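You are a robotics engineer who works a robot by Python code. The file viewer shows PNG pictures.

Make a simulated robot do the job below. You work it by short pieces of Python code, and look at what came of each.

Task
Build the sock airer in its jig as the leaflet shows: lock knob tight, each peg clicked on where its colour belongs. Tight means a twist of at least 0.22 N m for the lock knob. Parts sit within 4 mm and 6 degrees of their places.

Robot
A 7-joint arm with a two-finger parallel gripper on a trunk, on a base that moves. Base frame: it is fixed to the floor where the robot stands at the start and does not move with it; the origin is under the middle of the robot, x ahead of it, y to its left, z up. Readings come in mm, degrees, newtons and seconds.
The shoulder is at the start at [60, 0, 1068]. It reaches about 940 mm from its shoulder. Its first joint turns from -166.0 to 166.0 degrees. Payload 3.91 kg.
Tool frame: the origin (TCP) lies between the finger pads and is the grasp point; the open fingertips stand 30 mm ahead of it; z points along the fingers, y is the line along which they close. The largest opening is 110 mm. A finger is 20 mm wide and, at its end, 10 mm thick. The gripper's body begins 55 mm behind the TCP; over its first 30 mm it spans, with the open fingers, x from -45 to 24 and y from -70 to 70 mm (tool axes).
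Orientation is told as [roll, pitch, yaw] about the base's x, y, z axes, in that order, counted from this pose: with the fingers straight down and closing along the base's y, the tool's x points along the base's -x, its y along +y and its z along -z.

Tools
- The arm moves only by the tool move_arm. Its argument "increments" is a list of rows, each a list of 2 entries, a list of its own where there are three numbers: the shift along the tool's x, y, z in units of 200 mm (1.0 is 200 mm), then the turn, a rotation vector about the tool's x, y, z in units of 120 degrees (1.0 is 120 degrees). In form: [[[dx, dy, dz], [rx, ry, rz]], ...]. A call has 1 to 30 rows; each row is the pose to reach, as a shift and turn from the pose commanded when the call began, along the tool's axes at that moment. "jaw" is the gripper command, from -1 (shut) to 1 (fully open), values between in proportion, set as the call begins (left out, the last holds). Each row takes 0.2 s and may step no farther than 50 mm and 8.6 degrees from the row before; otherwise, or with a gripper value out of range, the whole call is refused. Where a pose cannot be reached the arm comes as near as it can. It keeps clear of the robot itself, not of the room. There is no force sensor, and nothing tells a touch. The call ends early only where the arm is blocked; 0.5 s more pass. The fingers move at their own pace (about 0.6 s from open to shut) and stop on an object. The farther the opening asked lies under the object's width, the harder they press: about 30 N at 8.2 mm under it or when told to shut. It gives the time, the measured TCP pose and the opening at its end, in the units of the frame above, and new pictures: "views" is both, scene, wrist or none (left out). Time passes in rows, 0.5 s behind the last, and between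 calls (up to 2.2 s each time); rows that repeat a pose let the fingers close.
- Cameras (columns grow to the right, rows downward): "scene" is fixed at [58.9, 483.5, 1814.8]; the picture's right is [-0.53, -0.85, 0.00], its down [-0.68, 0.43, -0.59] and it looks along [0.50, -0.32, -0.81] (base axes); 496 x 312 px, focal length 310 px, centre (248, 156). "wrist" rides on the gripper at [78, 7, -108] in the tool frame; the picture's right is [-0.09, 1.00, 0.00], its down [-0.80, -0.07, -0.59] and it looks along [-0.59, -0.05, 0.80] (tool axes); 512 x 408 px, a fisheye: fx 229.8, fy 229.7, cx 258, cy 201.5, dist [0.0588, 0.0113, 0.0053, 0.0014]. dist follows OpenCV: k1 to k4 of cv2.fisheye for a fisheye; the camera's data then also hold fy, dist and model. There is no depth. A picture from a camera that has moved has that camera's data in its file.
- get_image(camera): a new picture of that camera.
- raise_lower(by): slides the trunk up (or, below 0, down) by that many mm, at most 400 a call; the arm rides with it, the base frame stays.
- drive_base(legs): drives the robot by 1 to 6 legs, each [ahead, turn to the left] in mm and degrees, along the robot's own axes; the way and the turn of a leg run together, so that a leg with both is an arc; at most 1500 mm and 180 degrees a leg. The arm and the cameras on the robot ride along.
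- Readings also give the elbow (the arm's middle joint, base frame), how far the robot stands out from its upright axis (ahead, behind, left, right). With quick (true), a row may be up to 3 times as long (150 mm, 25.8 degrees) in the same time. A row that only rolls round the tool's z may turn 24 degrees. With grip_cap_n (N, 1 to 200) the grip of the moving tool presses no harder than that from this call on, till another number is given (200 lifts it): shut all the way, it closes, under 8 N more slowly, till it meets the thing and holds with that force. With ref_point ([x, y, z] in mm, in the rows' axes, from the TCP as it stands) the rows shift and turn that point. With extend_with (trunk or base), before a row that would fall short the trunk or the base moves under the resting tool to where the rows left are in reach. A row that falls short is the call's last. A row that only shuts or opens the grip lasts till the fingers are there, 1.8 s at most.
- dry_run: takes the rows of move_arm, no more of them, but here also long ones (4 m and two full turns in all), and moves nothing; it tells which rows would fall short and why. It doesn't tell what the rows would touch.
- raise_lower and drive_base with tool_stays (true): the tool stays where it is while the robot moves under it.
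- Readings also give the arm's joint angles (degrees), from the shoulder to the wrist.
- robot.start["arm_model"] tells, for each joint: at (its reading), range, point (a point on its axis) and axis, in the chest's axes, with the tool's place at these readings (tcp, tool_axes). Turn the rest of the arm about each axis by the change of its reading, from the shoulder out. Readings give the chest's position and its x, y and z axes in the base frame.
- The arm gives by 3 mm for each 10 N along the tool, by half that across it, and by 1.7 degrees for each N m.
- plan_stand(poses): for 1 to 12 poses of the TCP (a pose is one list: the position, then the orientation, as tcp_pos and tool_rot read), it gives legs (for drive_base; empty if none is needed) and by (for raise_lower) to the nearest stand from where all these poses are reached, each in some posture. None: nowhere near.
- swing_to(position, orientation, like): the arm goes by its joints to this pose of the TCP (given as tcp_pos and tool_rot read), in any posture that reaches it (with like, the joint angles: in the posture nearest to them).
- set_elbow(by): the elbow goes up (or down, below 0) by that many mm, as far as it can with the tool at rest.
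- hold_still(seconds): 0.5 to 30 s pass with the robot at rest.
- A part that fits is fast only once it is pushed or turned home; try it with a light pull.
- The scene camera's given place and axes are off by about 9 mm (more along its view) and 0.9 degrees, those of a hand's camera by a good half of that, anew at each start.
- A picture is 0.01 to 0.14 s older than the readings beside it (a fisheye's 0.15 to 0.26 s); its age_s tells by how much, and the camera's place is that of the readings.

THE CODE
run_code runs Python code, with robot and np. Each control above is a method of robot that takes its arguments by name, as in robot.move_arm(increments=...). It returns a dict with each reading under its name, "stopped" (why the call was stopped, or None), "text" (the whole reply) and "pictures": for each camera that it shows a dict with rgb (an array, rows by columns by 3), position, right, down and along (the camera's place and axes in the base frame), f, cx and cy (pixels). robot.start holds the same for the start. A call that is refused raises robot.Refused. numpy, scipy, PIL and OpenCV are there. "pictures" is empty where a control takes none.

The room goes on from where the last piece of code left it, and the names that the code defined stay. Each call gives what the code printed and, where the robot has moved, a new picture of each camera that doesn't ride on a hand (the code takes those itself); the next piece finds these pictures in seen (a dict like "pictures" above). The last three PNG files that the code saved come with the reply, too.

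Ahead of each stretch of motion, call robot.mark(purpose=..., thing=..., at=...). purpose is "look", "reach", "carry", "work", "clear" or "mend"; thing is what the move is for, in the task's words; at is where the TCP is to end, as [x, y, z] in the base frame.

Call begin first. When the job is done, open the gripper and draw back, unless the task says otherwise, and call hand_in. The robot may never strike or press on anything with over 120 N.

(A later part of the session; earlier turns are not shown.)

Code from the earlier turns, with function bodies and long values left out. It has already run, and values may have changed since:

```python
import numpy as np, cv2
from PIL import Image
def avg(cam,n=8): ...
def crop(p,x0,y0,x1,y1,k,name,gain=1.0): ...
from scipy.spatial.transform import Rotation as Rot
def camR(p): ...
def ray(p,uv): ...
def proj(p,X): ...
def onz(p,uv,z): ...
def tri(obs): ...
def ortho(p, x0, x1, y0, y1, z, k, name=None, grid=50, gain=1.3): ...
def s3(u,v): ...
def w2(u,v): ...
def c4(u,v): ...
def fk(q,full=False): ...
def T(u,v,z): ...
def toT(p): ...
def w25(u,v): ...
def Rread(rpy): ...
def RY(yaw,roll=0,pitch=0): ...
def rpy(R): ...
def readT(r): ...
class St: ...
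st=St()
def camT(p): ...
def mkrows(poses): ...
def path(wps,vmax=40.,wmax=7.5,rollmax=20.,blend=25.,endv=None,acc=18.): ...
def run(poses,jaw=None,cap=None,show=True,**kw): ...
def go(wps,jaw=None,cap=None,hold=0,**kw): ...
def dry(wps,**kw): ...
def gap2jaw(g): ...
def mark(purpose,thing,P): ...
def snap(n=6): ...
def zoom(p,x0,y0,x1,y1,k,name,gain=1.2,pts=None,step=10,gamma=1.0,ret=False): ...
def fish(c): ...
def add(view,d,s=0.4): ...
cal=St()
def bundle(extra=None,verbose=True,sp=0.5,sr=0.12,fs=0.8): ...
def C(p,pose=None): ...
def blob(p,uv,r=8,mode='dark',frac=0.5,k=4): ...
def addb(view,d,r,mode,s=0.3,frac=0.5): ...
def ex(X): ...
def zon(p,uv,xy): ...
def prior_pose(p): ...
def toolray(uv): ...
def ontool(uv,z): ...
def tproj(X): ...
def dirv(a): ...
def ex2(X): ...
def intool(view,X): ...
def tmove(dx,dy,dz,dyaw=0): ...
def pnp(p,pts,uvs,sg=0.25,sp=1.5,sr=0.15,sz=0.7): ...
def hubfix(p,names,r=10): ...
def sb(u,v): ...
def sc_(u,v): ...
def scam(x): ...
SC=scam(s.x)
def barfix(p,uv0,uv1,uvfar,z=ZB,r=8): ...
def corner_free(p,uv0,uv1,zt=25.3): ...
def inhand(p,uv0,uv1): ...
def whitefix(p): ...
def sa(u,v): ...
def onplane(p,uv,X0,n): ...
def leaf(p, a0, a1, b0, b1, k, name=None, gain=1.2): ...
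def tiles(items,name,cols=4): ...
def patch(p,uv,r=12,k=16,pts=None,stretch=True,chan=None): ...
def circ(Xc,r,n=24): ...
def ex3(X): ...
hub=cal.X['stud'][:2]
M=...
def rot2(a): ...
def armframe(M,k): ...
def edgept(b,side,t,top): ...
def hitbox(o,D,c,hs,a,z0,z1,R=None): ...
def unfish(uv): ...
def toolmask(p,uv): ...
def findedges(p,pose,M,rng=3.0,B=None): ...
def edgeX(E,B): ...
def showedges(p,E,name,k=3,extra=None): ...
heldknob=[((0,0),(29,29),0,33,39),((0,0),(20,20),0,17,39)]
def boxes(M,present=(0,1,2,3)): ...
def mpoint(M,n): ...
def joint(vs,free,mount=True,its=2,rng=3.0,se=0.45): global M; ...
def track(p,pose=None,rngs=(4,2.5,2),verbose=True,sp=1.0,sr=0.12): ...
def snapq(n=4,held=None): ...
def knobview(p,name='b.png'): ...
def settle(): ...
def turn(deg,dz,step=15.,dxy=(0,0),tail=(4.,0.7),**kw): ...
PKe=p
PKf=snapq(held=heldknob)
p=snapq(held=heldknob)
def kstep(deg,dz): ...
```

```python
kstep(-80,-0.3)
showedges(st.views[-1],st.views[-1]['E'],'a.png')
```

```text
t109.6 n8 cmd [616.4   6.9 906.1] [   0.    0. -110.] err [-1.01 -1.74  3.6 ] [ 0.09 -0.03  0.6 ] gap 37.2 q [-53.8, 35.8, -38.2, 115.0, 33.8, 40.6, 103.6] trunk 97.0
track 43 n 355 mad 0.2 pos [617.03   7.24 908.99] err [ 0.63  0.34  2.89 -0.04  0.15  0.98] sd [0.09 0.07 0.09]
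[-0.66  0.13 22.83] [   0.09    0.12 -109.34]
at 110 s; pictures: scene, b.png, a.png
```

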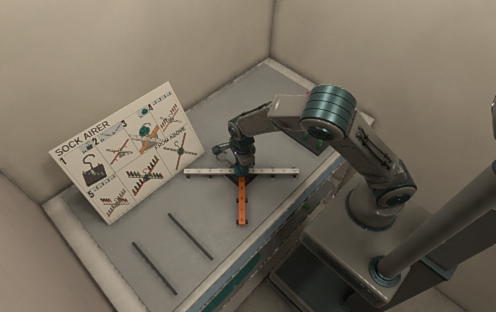

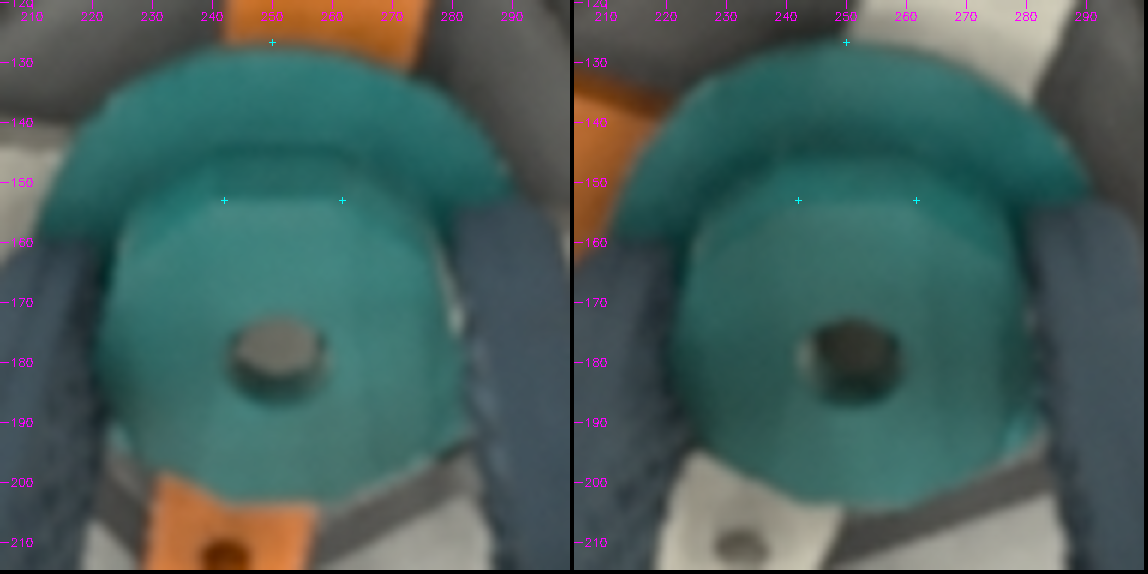

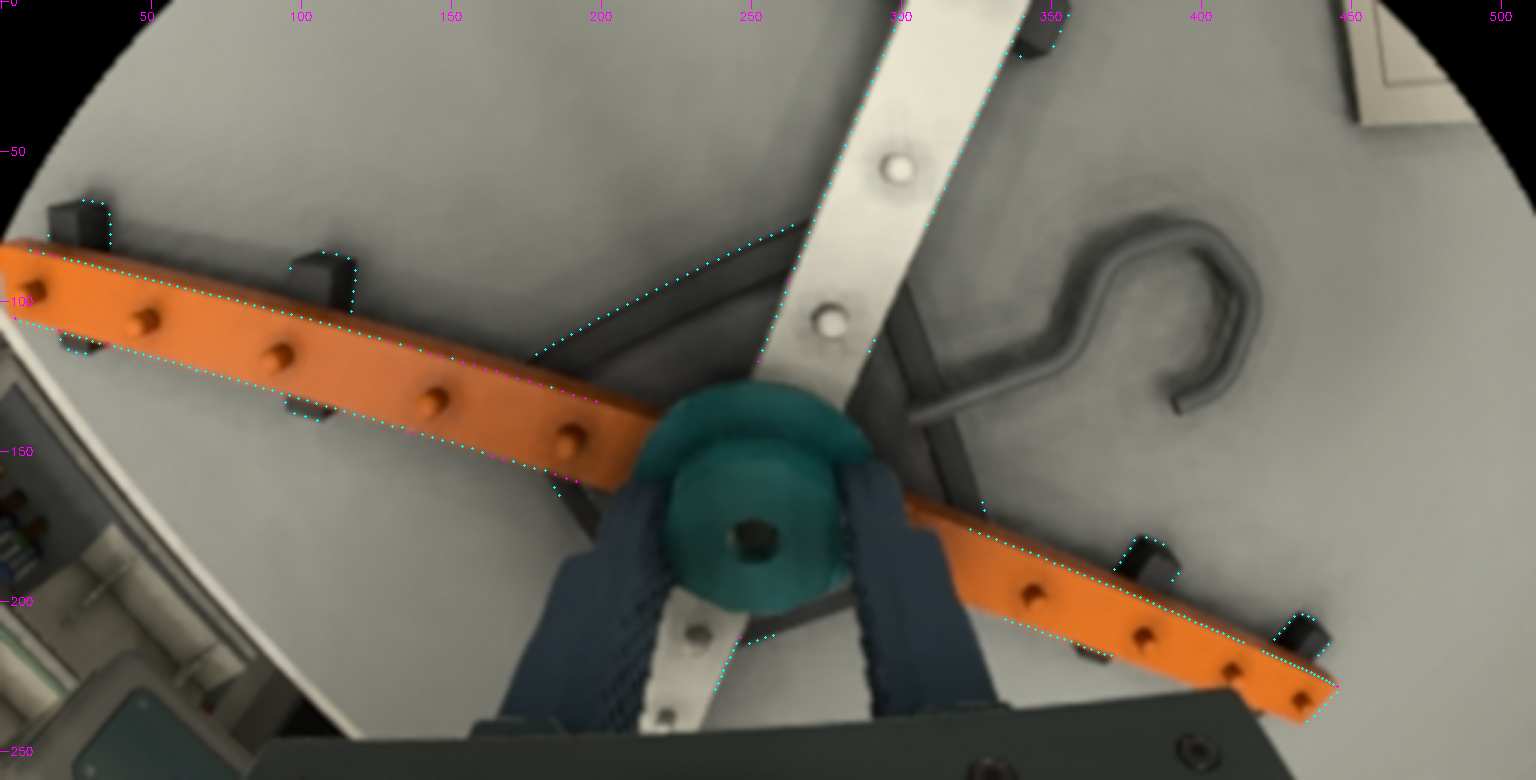

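```python
kstep(-30,-0.1)
```

```text
t110.8 n5 cmd [616.4   6.9 906. ] [   0.    0. -140.] err [-1.1  -1.72  3.6 ] [ 0.06 -0.08  0.6 ] gap 37.2 q [-58.7, 38.4, -45.0, 115.0, 40.0, 43.2, 128.5] trunk 97.0
track 44 n 412 mad 0.2 pos [616.94   7.03 908.68] err [0.54 0.13 2.68 0.   0.05 0.67] sd [0.07 0.08 0.08]
[-0.33  0.33 22.52] [  -0.14    0.08 -139.37]
at 111 s; pictures: scene, b.png
```

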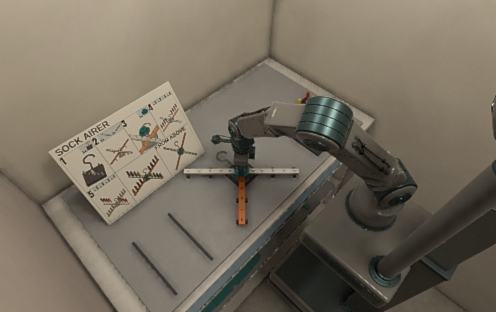

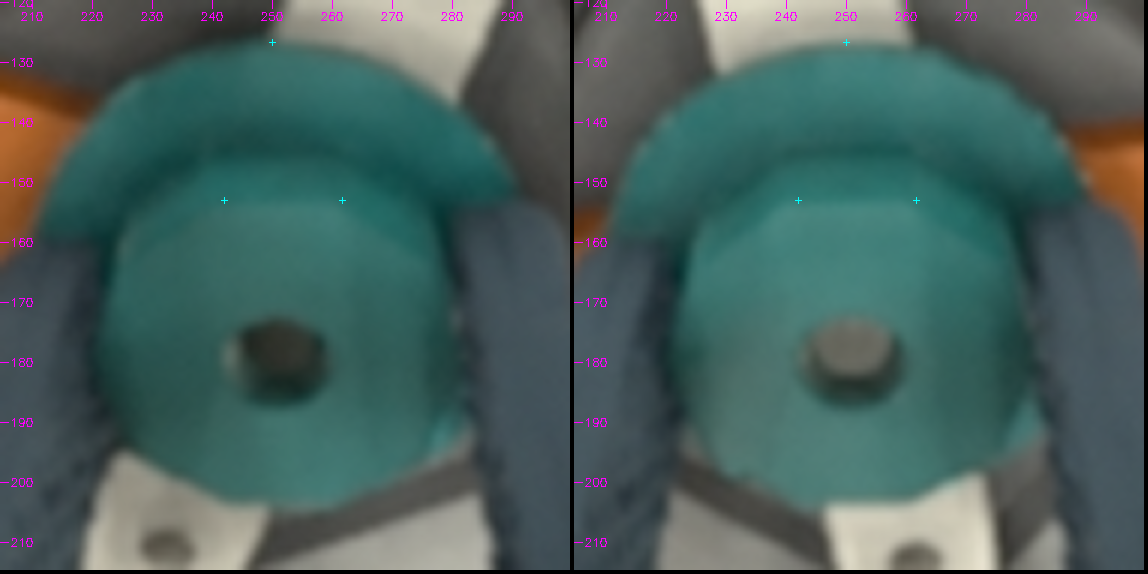

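```python
kstep(-42,-0.2)
```

```text
t112.1 n6 cmd [616.4   6.9 905.8] [  0.   0. 178.] err [-1.04 -0.6   3.7 ] [-0.  -0.1  0.5] gap 37.2 q [-65.5, 43.6, -54.9, 115.0, 49.1, 48.2, 163.6] trunk 97.0
track 45 n 245 mad 0.12 pos [617.21   6.26 908.86] err [ 0.81 -0.64  3.06  0.15  0.06  0.87] sd [0.07 0.1  0.12]
[-0.3  -0.24 22.7 ] [ -0.03   0.16 178.42]
at 112 s; pictures: scene, b.png
```

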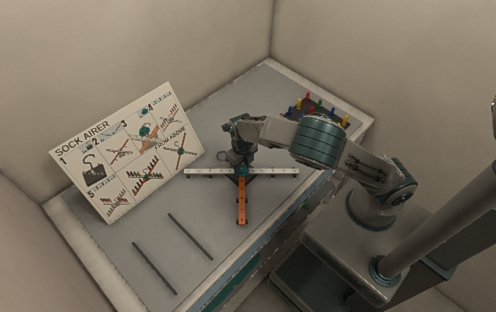

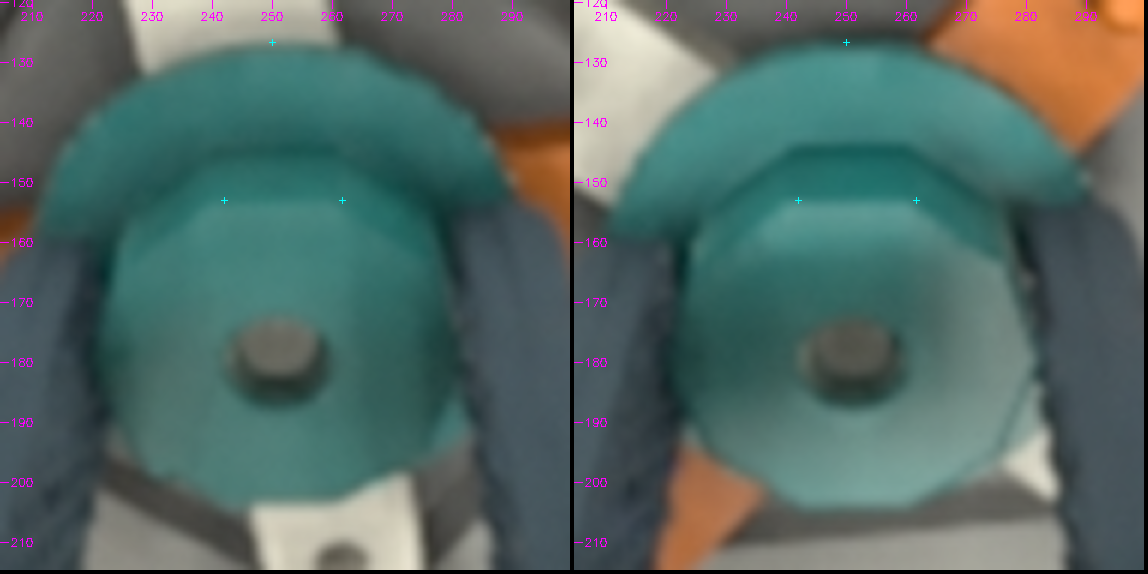

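```python
its=[]
for v in (26,27,30,31,32,33,34,35,36,38,39,40,41,42,44,45):
    q=st.views[v]; S=intool(v,mpoint(M,'stud'))
    im=patch(q,(251,180),r=12,k=14,pts=tproj(circ(S,4.5,16)))
    cv2.putText(im,'%d y%.0f z%.1f'%(v,rpy(q['cmd'][1])[2],cal.pose[v][0][2]),(60,325),0,0.6,(255,255,0),2); its.append(im)
tiles(its,'a.png',4)
```

```text
at 112 s; pictures: a.png
```

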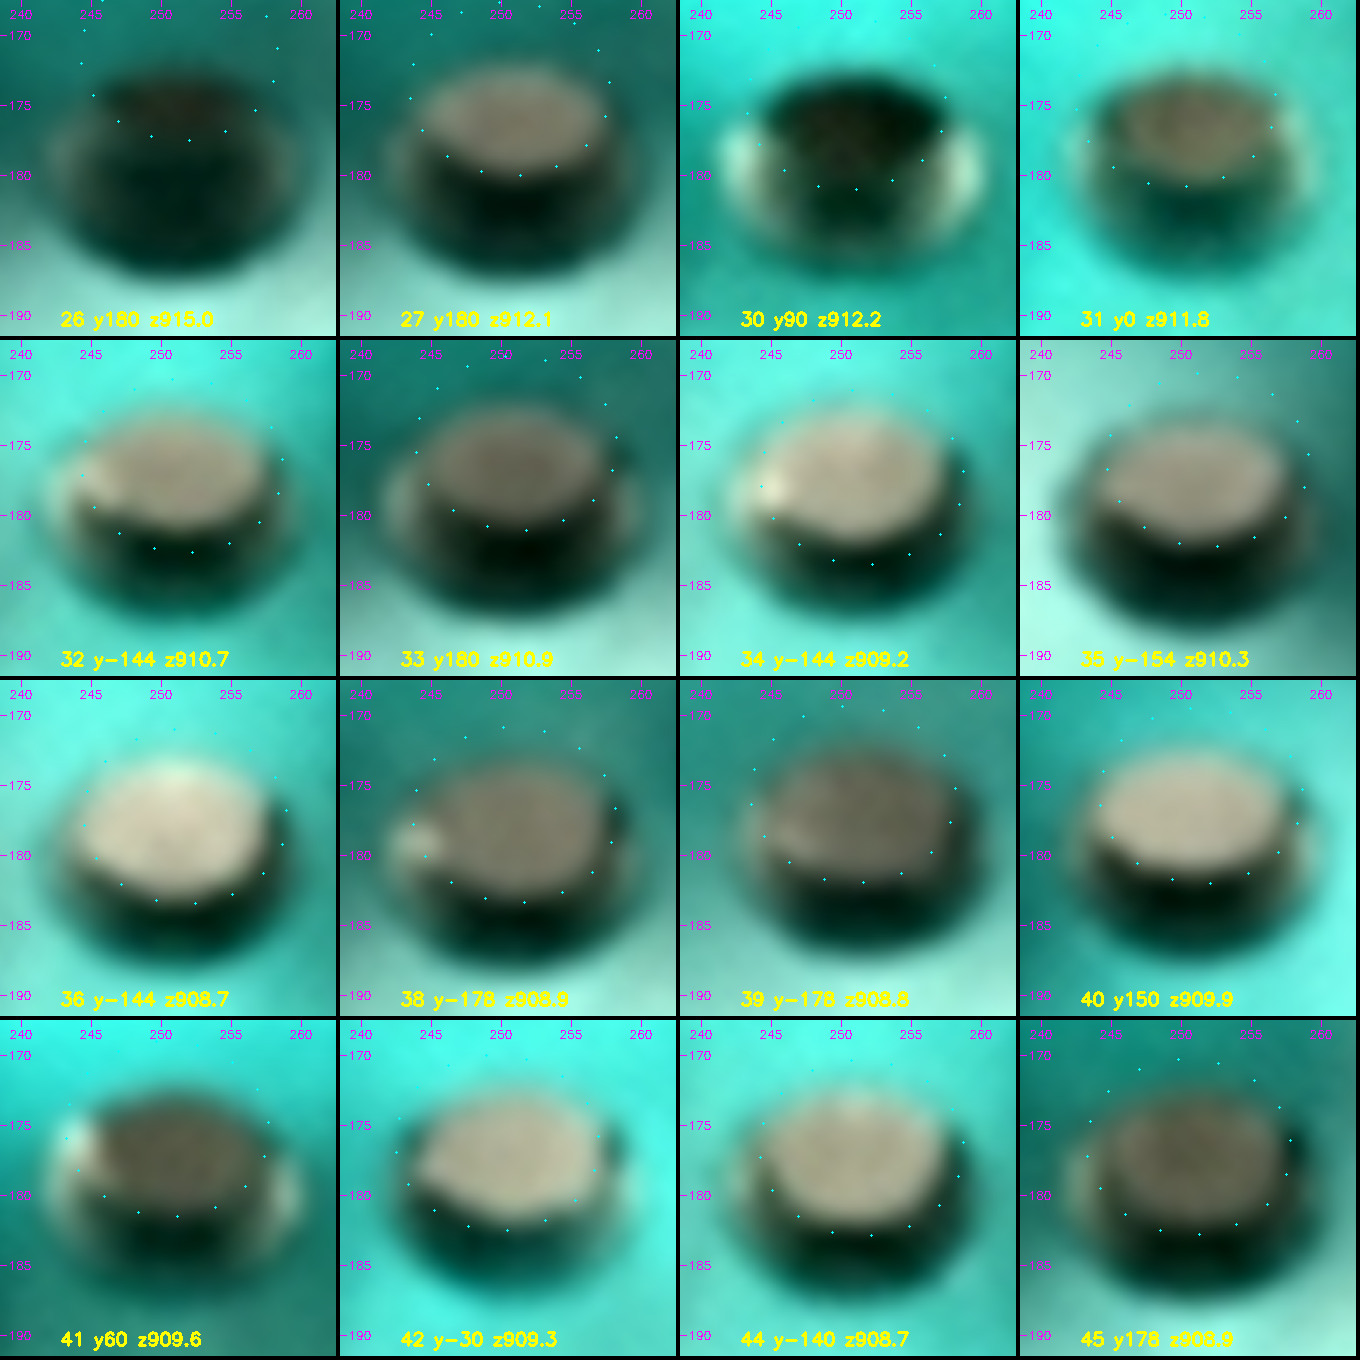

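```python
mark('mend','lock knob',[616.4,6.9,908])
run([(np.array([616.3,7.0,908.2]),st.R),(np.array([616.3,7.0,912.5]),st.R)],jaw=gap2jaw(48))
turn(388,0,step=23.5,tail=(8,2))
run([(np.array([616.3,6.6,910.6]),st.R)],jaw=-1)
PKf=snapq(held=heldknob); track(PKf); print(intool(PKf['id'],mpoint(M,'stud')))
its=[]
for v in (45,PKf['id']):
    q=st.views[v]; S=intool(v,mpoint(M,'stud'))
    its.append(patch(q,(251,180),r=14,k=14,pts=tproj(circ(S,4.5,16))))
    its.append(zoom(q,205,120,300,215,4,None,1.5,gamma=0.8,ret=True))
tiles(its,'a.png',4)
```

```text
t112.9 n2 cmd [616.3   7.  912.5] [  0.   0. 178.] err [-2.18  0.94 -0.8 ] [-0.1  0.1  0. ] gap 48.3 q [-66.0, 43.3, -55.5, 115.0, 48.7, 48.7, 164.5] trunk 97.0
t117.0 n19 cmd [616.3   7.  912.5] [   0.    0. -154.] err [-0.51  1.46 -0.1 ] [-0.18  0.14  0.3 ] gap 48.3 q [7.6, 35.9, 39.6, 114.7, -34.4, 41.7, -153.1] trunk 97.0
t117.9 n1 cmd [616.3   6.6 910.6] [   0.    0. -154.] err [-0.25 -0.88  0.1 ] [-0.18  0.14  0.3 ] gap 34.7 q [7.7, 35.9, 39.5, 114.9, -34.5, 41.4, -153.0] trunk 97.0
track 46 n 376 mad 0.2 pos [616.75   7.11 911.26] err [ 0.45  0.51  0.66 -0.11  0.17  0.29] sd [0.06 0.08 0.08]
[-0.04  0.54 25.1 ]
at 118 s; pictures: scene, a.png
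```

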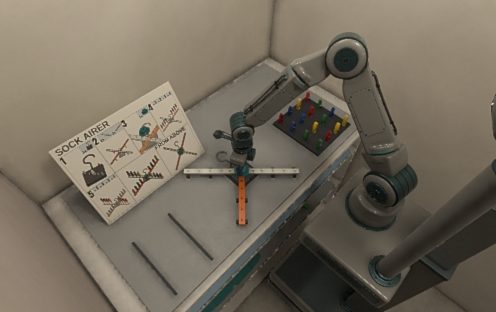

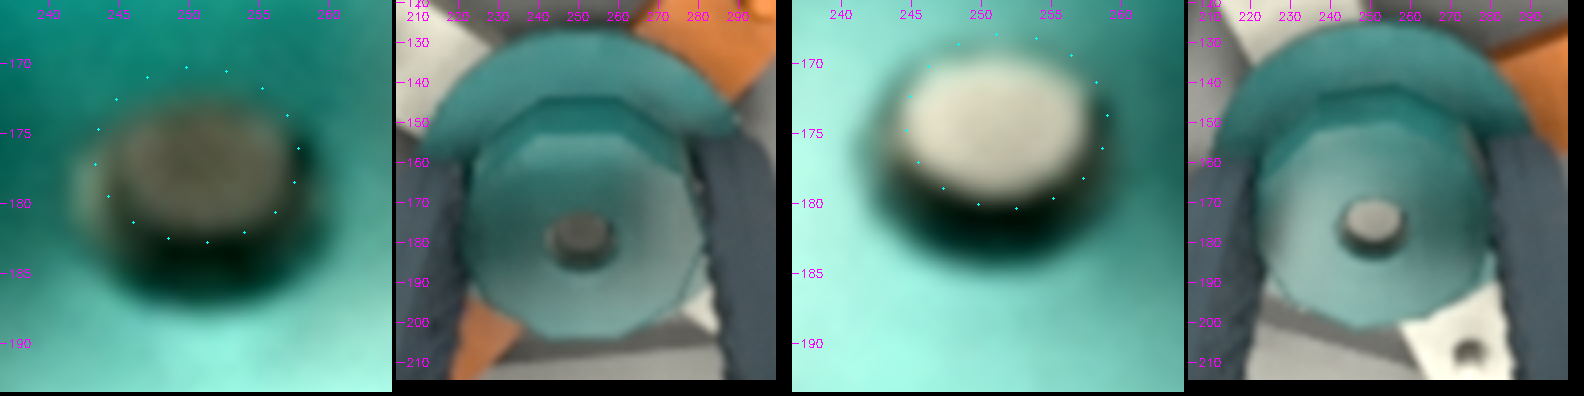

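```python
mark('work','lock knob',[616.3,6.6,908])
def kstep(deg,dz):
    prev=st.views[-1]
    turn(deg,dz,step=20,tail=(4,0.5,0.05))
    p=snapq(held=heldknob); track(p); print(intool(p['id'],mpoint(M,'stud')),rpy(p['fromcam'][1]))
    its=[]
    for q in (prev,p):
        its.append(patch(q,(251,178),r=14,k=14,pts=tproj(circ(intool(q['id'],mpoint(M,'stud')),4.5,16))))
        its.append(zoom(q,205,118,303,216,4,None,1.5,gamma=0.8,ret=True,pts=[(238,151.5),(258,149),(246.5,202)]))
    tiles(its,'b.png',4)
kstep(-200,-0.9)
```

```text
t120.7 n13 cmd [616.3   6.6 909.7] [0. 0. 6.] err [-0.77  0.38  1.2 ] [ 0.03 -0.3  -0.3 ] gap 34.6 q [-31.9, 30.1, -10.2, 115.1, 8.7, 35.3, 10.0] trunk 97.0
track 47 n 281 mad 0.24 pos [616.56   7.62 910.57] err [ 0.26  1.02  0.87 -0.36  0.07  0.07] sd [0.08 0.13 0.14]
[-0.26 -0.93 24.41] [-0.09 -0.17  5.83]
at 121 s; pictures: scene, b.png
```

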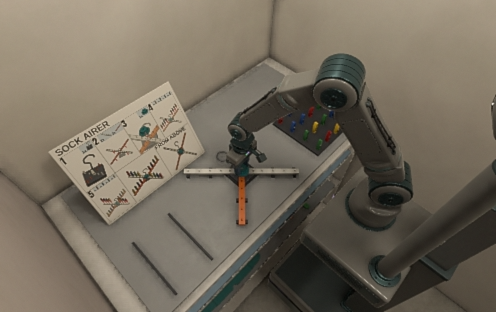

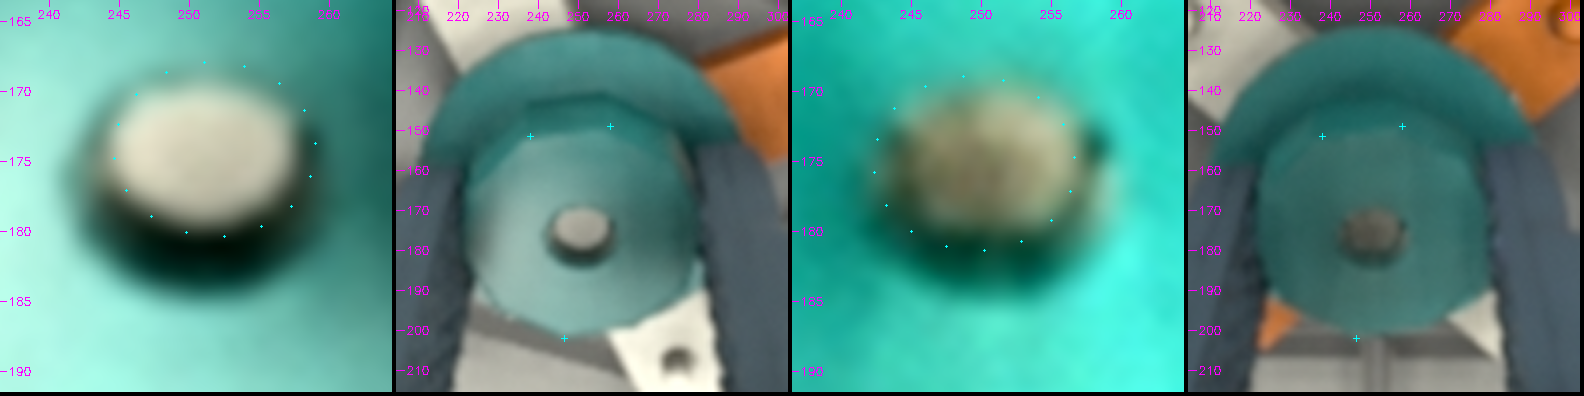

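```python
kstep(-188,-0.8)
```

```text
t123.4 n13 cmd [616.3   6.6 908.9] [  0.   0. 178.] err [-1.37 -0.4  -0.4 ] [ 0.   0.  -0.1] gap 34.6 q [-65.9, 43.8, -55.5, 115.0, 49.3, 48.7, 163.9] trunk 97.0
track 48 n 253 mad 0.15 pos [616.97   6.67 909.76] err [0.67 0.07 0.86 0.14 0.06 0.11] sd [0.07 0.1  0.11]
[-0.06  0.16 23.59] [ -0.08  -0.05 177.98]
at 123 s; pictures: scene, b.png
```

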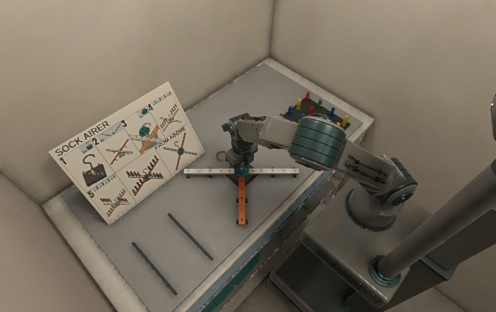

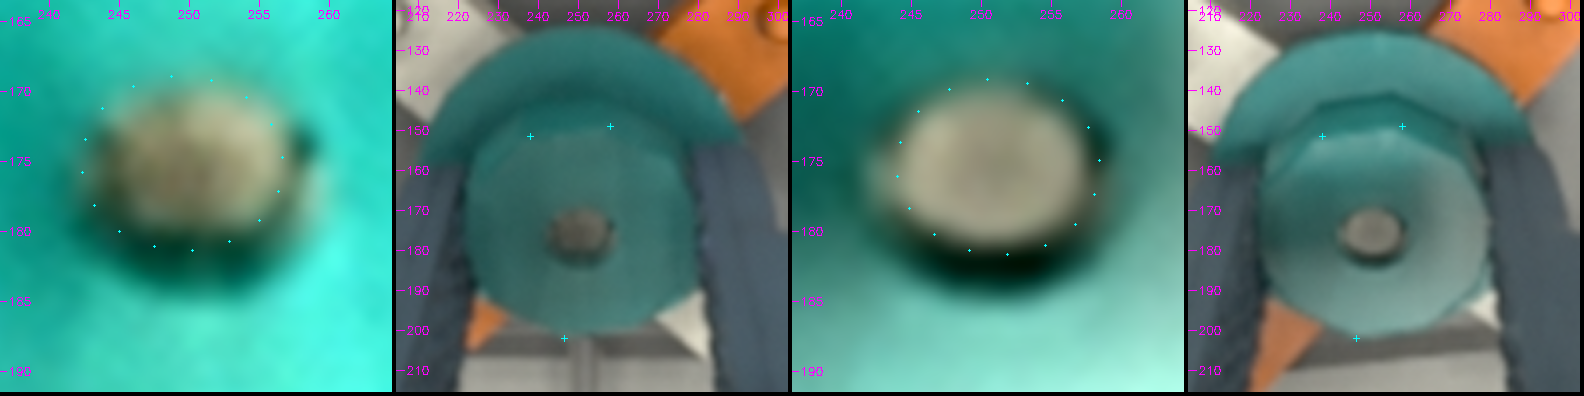

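```python
run([(np.array([616.3,6.8,909.2]),st.R),(np.array([616.3,6.8,910.5]),st.R)],jaw=gap2jaw(46))
turn(388,0,step=23.5,tail=(8,2))
run([(np.array([616.4,6.3,909.0]),st.R)],jaw=-1)
PKf=snapq(held=heldknob); track(PKf); print(intool(PKf['id'],mpoint(M,'stud')))
kstep(-160,-0.65)
```

```text
t124.3 n2 cmd [616.3   6.8 910.5] [  0.   0. 178.] err [-1.2  -0.33  0.3 ] [ 0.   0.  -0.1] gap 45.7 q [-66.0, 43.7, -55.6, 115.0, 49.2, 48.8, 164.0] trunk 97.0
t128.5 n19 cmd [616.3   6.8 910.5] [   0.    0. -154.] err [ 0.18  0.67 -1.1 ] [ 0.04 -0.09  0.1 ] gap 45.7 q [7.8, 36.0, 39.6, 115.0, -34.9, 41.1, -152.7] trunk 97.0
t129.4 n1 cmd [616.4   6.3 909. ] [   0.    0. -154.] err [-0.91  0.07  0.6 ] [ 0.04 -0.09  0.2 ] gap 37.0 q [7.8, 36.1, 39.5, 115.2, -35.0, 40.9, -152.6] trunk 97.0
track 49 n 370 mad 0.19 pos [616.69   6.85 908.83] err [ 0.29  0.55 -0.17  0.01 -0.08  0.29] sd [0.06 0.07 0.08]
[ 0.01  0.33 22.67]
t131.9 n11 cmd [616.4    6.3  908.35] [ 0.  0. 46.] err [ 1.18 -1.06  0.15] [ 0.   -0.14  0.5 ] gap 35.5 q [-24.7, 29.8, -1.4, 115.1, 1.2, 34.8, -24.1] trunk 97.0
track 50 n 449 mad 0.15 pos [617.09   6.95 908.31] err [ 0.69  0.65 -0.04 -0.05 -0.1   0.55] sd [0.07 0.07 0.08]
[ 0.44 -0.08 22.15] [-0.1  -0.16 46.42]
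at 132 s; pictures: scene, b.png
```

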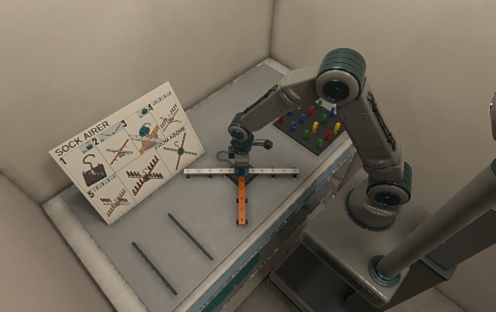

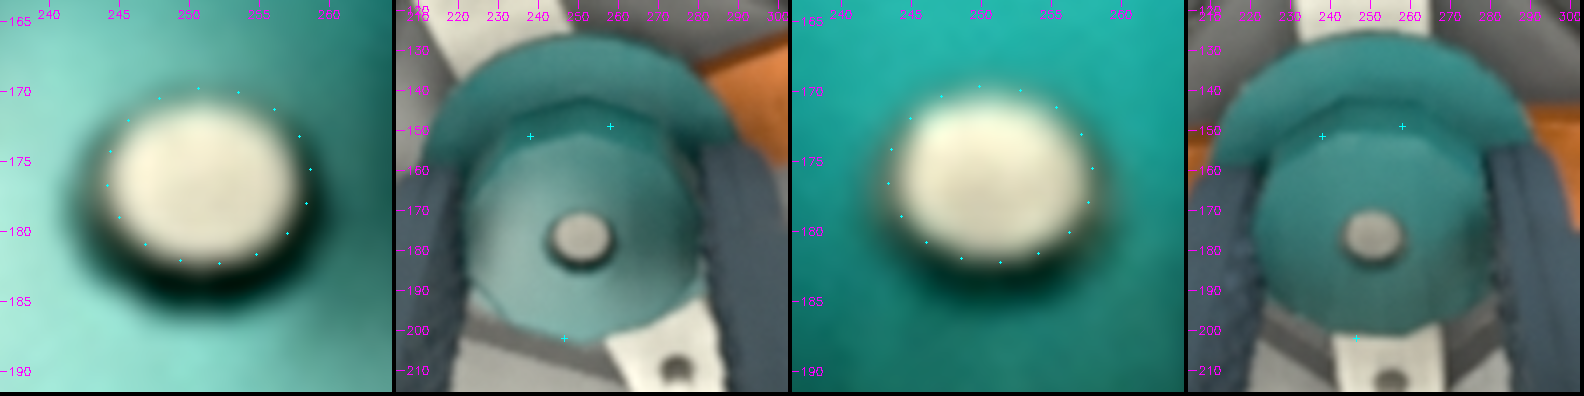

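```python
def kstep(deg,dz,step=6,tail=(2,0.3,0.02),**kw):
    prev=st.views[-1]
    turn(deg,dz,step=step,tail=tail,**kw)
    p=snapq(held=heldknob); track(p); print(intool(p['id'],mpoint(M,'stud')),rpy(p['fromcam'][1]))
    its=[]
    for q in (prev,p):
        im=ortho(C(q),hub[0]-30,hub[0]+30,hub[1]-30,hub[1]+30,887.5,11,None,grid=0,gain=1.0).astype(float)[...,1]
        lo,hi=np.percentile(im[200:460,200:460],[8,99]); lo-=25
        its.append(np.dstack([np.clip((im-lo)/(hi-lo+10)*255,0,255).astype(np.uint8)]*3))
    tiles(its,'b.png',2)
kstep(-18,0)
```

```text
t133.3 n6 cmd [616.4    6.3  908.35] [ 0.  0. 28.] err [ 1.1  -1.35  0.15] [-0.27  0.08  0.7 ] gap 37.3 q [-28.2, 30.1, -5.8, 114.9, 4.9, 35.3, -9.4] trunk 97.0
track 51 n 407 mad 0.15 pos [616.98   6.78 908.41] err [ 0.58  0.48  0.06 -0.26  0.19  0.75] sd [0.07 0.08 0.09]
[ 0.08 -0.09 22.25] [-0.17  0.07 28.61]
at 133 s; pictures: scene, b.png
```

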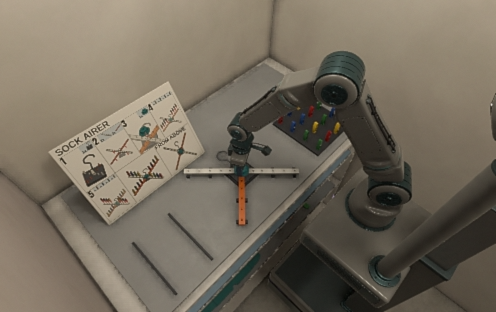

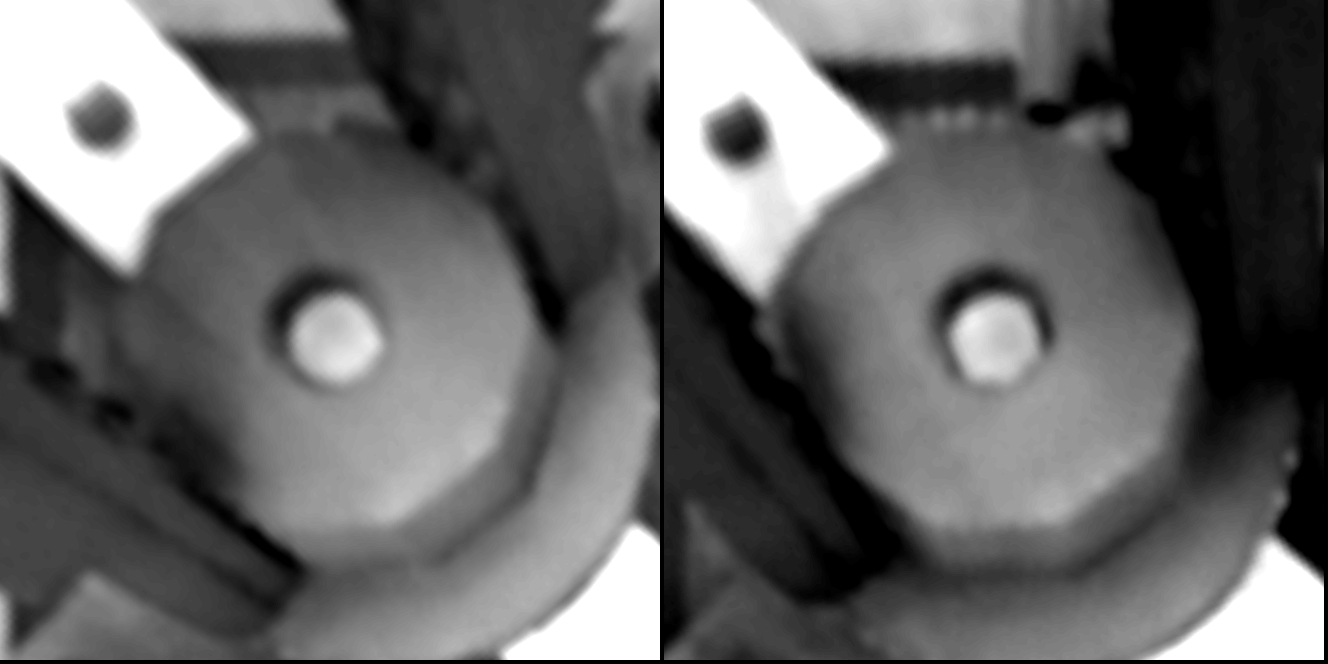

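```python
mark('clear','lock knob',st.P+[0,0,30])
prev=st.views[-1]
run([(st.P,st.R)],jaw=gap2jaw(46))
p=snapq(held=heldknob); track(p); print(rpy(p['fromcam'][1]), 'spring',prev['err'][5]-p['err'][5])
its=[]
for q in (prev,p):
    im=ortho(C(q),hub[0]-30,hub[0]+30,hub[1]-30,hub[1]+30,887.5,11,None,grid=0,gain=1.0).astype(float)[...,1]
    lo,hi=np.percentile(im[200:460,200:460],[8,99]); lo-=25
    its.append(np.dstack([np.clip((im-lo)/(hi-lo+10)*255,0,255).astype(np.uint8)]*3))
tiles(its,'b.png',2)
```

```text
t133.9 n1 cmd [616.4    6.3  908.35] [ 0.  0. 28.] err [ 1.01 -1.33 -0.05] [-0.14  0.04  0.  ] gap 46.1 q [-28.4, 30.1, -5.9, 114.9, 5.0, 35.3, -9.0] trunk 97.0
track 52 n 385 mad 0.15 pos [616.84   6.91 908.2 ] err [ 0.44  0.61 -0.15 -0.3   0.23  0.2 ] sd [0.07 0.09 0.09]
[-0.13  0.11 27.99] spring 0.5435188863482405
at 134 s; pictures: scene, b.png
```

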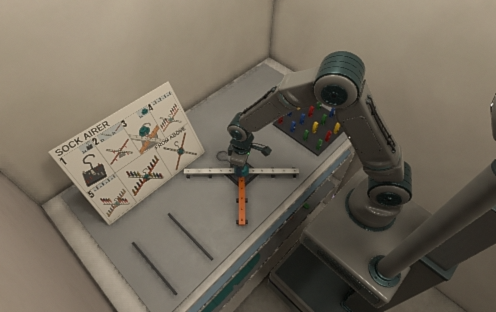

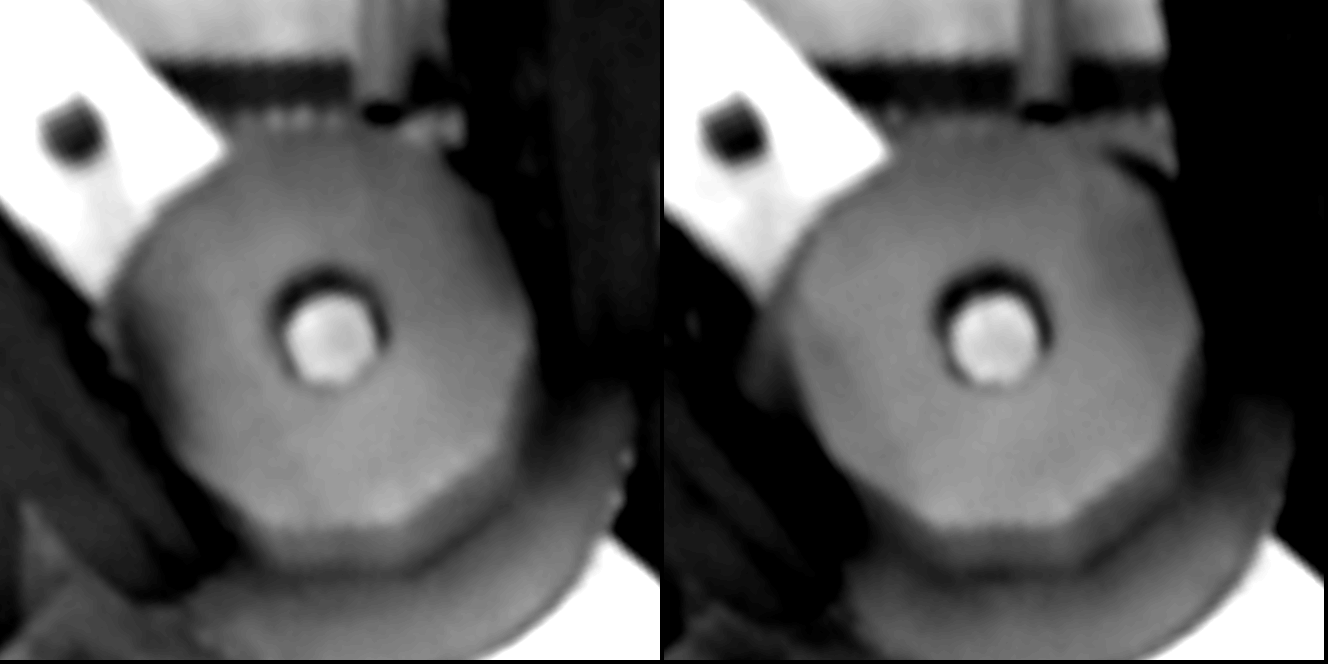

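```python
LP=np.array([792,-3,899.])
wp=[(st.P+[0,0,28],st.R),([765,-3,925],RY(-90)),(LP,RY(-90))]
dry(wp,wmax=8.3)
mark('look','leaflet',LP)
ps=path(wp,wmax=8.3,endv=5,blend=18); ps+= [ps[-1]]
run(ps,jaw=gap2jaw(30),cap=200)
PL=snapq(n=12); track(PL); crop(PL,0,0,512,408,2.5,'a.png',1.1)
leaf(C(PL),335,420,0,170,8,'b.png',1.15);
```

```text
18
every row is in reach
t137.8 n19 cmd [792.  -3. 899.] [  0.   0. -90.] err [-7.18 -0.92  9.9 ] [0.2 1.  0. ] gap 31.8 q [-34.8, 53.5, -32.3, 77.2, 30.6, 59.1, 86.8] trunk 97.0
track 53 n 72 mad 0.7 pos [788.41  -0.48 903.85] err [-3.59  2.52  4.85 -2.07  0.91  0.8 ] sd [0.57 0.68 0.51]
at 138 s; pictures: scene, a.png, b.png
```

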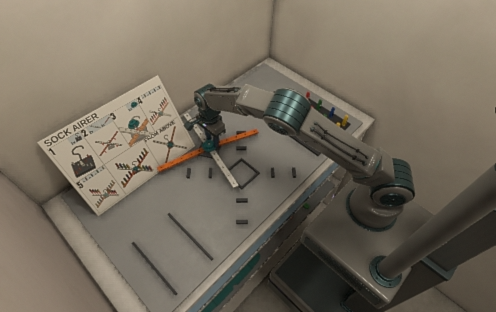

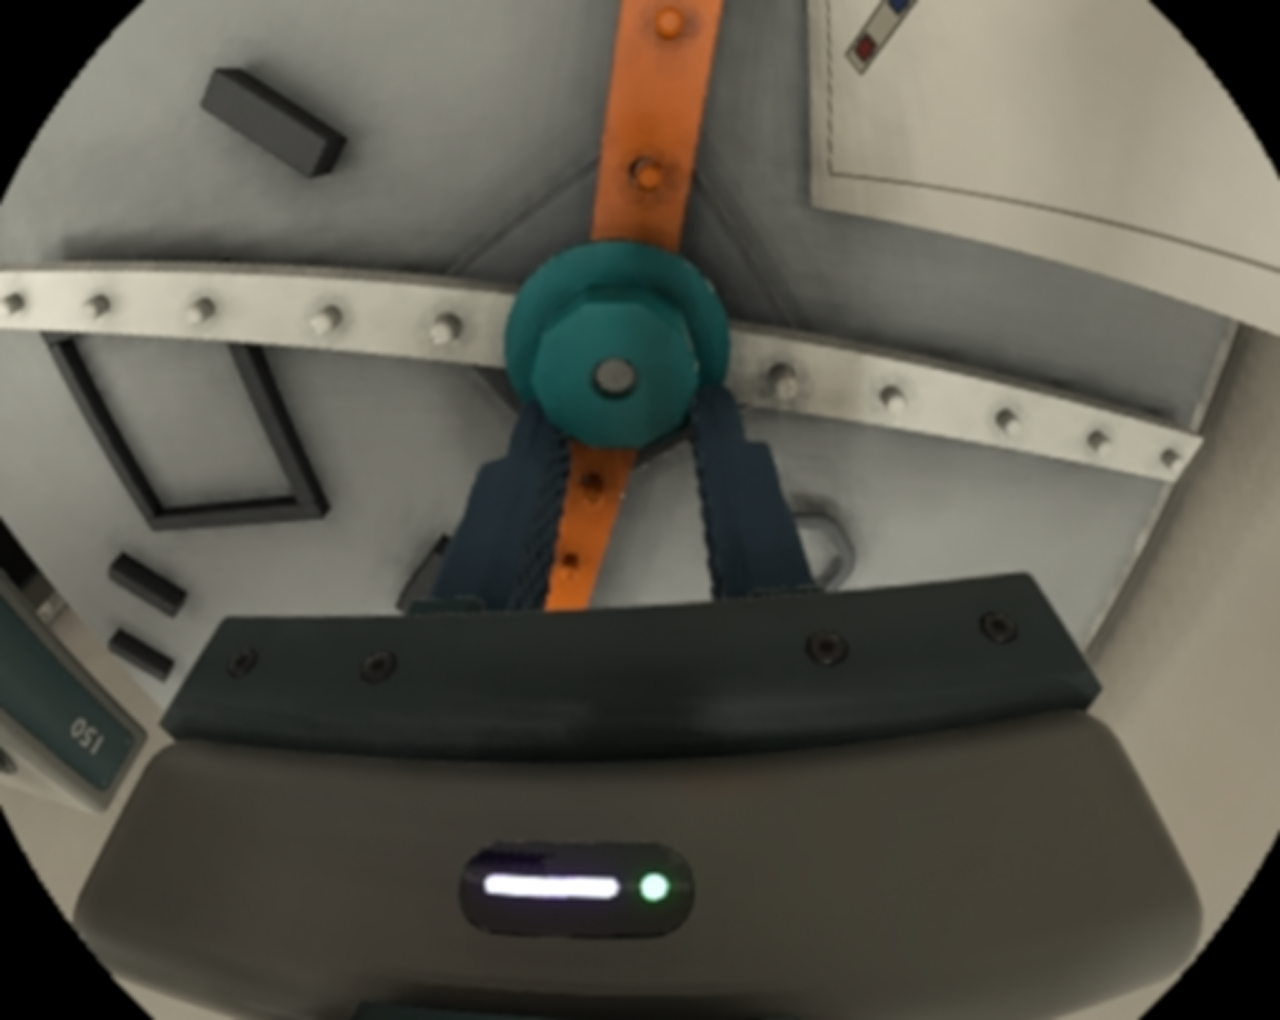

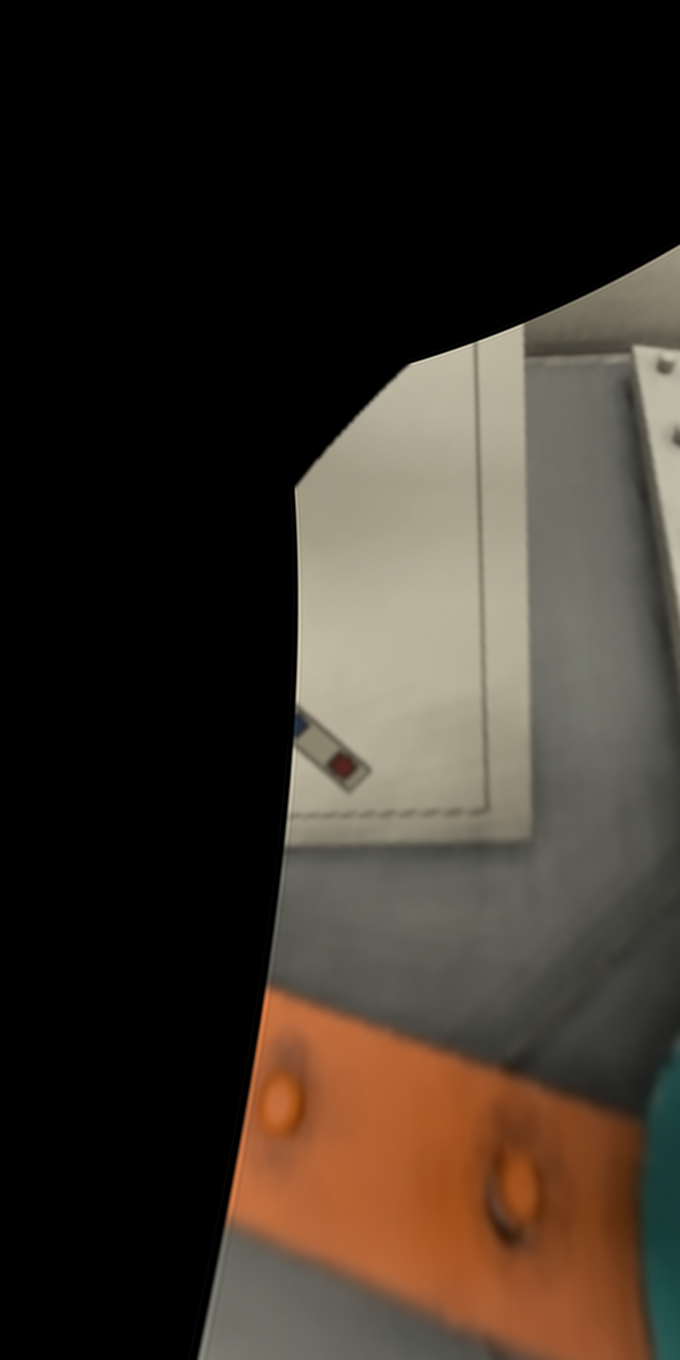

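```python
S3=avg('scene',12); S3c=dict(SC); S3c['rgb']=S3['rgb']
zoom(S3c,25,55,310,245,5,'a.png',1.5,step=20)
t=np.hstack([ortho(SC,400,1050,-300,620,856,0.85,None),ortho(S3c,400,1050,-300,620,856,0.85,None)]); Image.fromarray(t).save('b.png')
zoom(PL,190,80,320,250,6,'c.png',1.4,gamma=0.8)
print(st.last['text'])
```

```text
time_s: 137.8
tcp_pos: [763.1, 183.4, 908.9]
tool_rot: [-1.0, 0.2, -76.2]
finger_gap: 31.8
joint angles: [-34.8, 53.5, -32.3, 77.2, 30.6, 59.1, 86.8]
elbow: [465.1, 107.1, 1269.4]
joints allow a turn about the tool's z of: [100.0, -310.0]
trunk travel left (down, up): [-513.0, 97.0]
robot x, y, heading: [174.5, -135.1, 13.7]
stands out: [704.0, 250.0, 274.0, 258.0]
chest position: [174.3, -136.4, 1069.0]
chest axes: [[0.9714, 0.2374, 0.0028], [-0.2374, 0.9714, 0.0004], [-0.0026, -0.0011, 1.0]]
at 138 s; pictures: a.png, b.png, c.png
```

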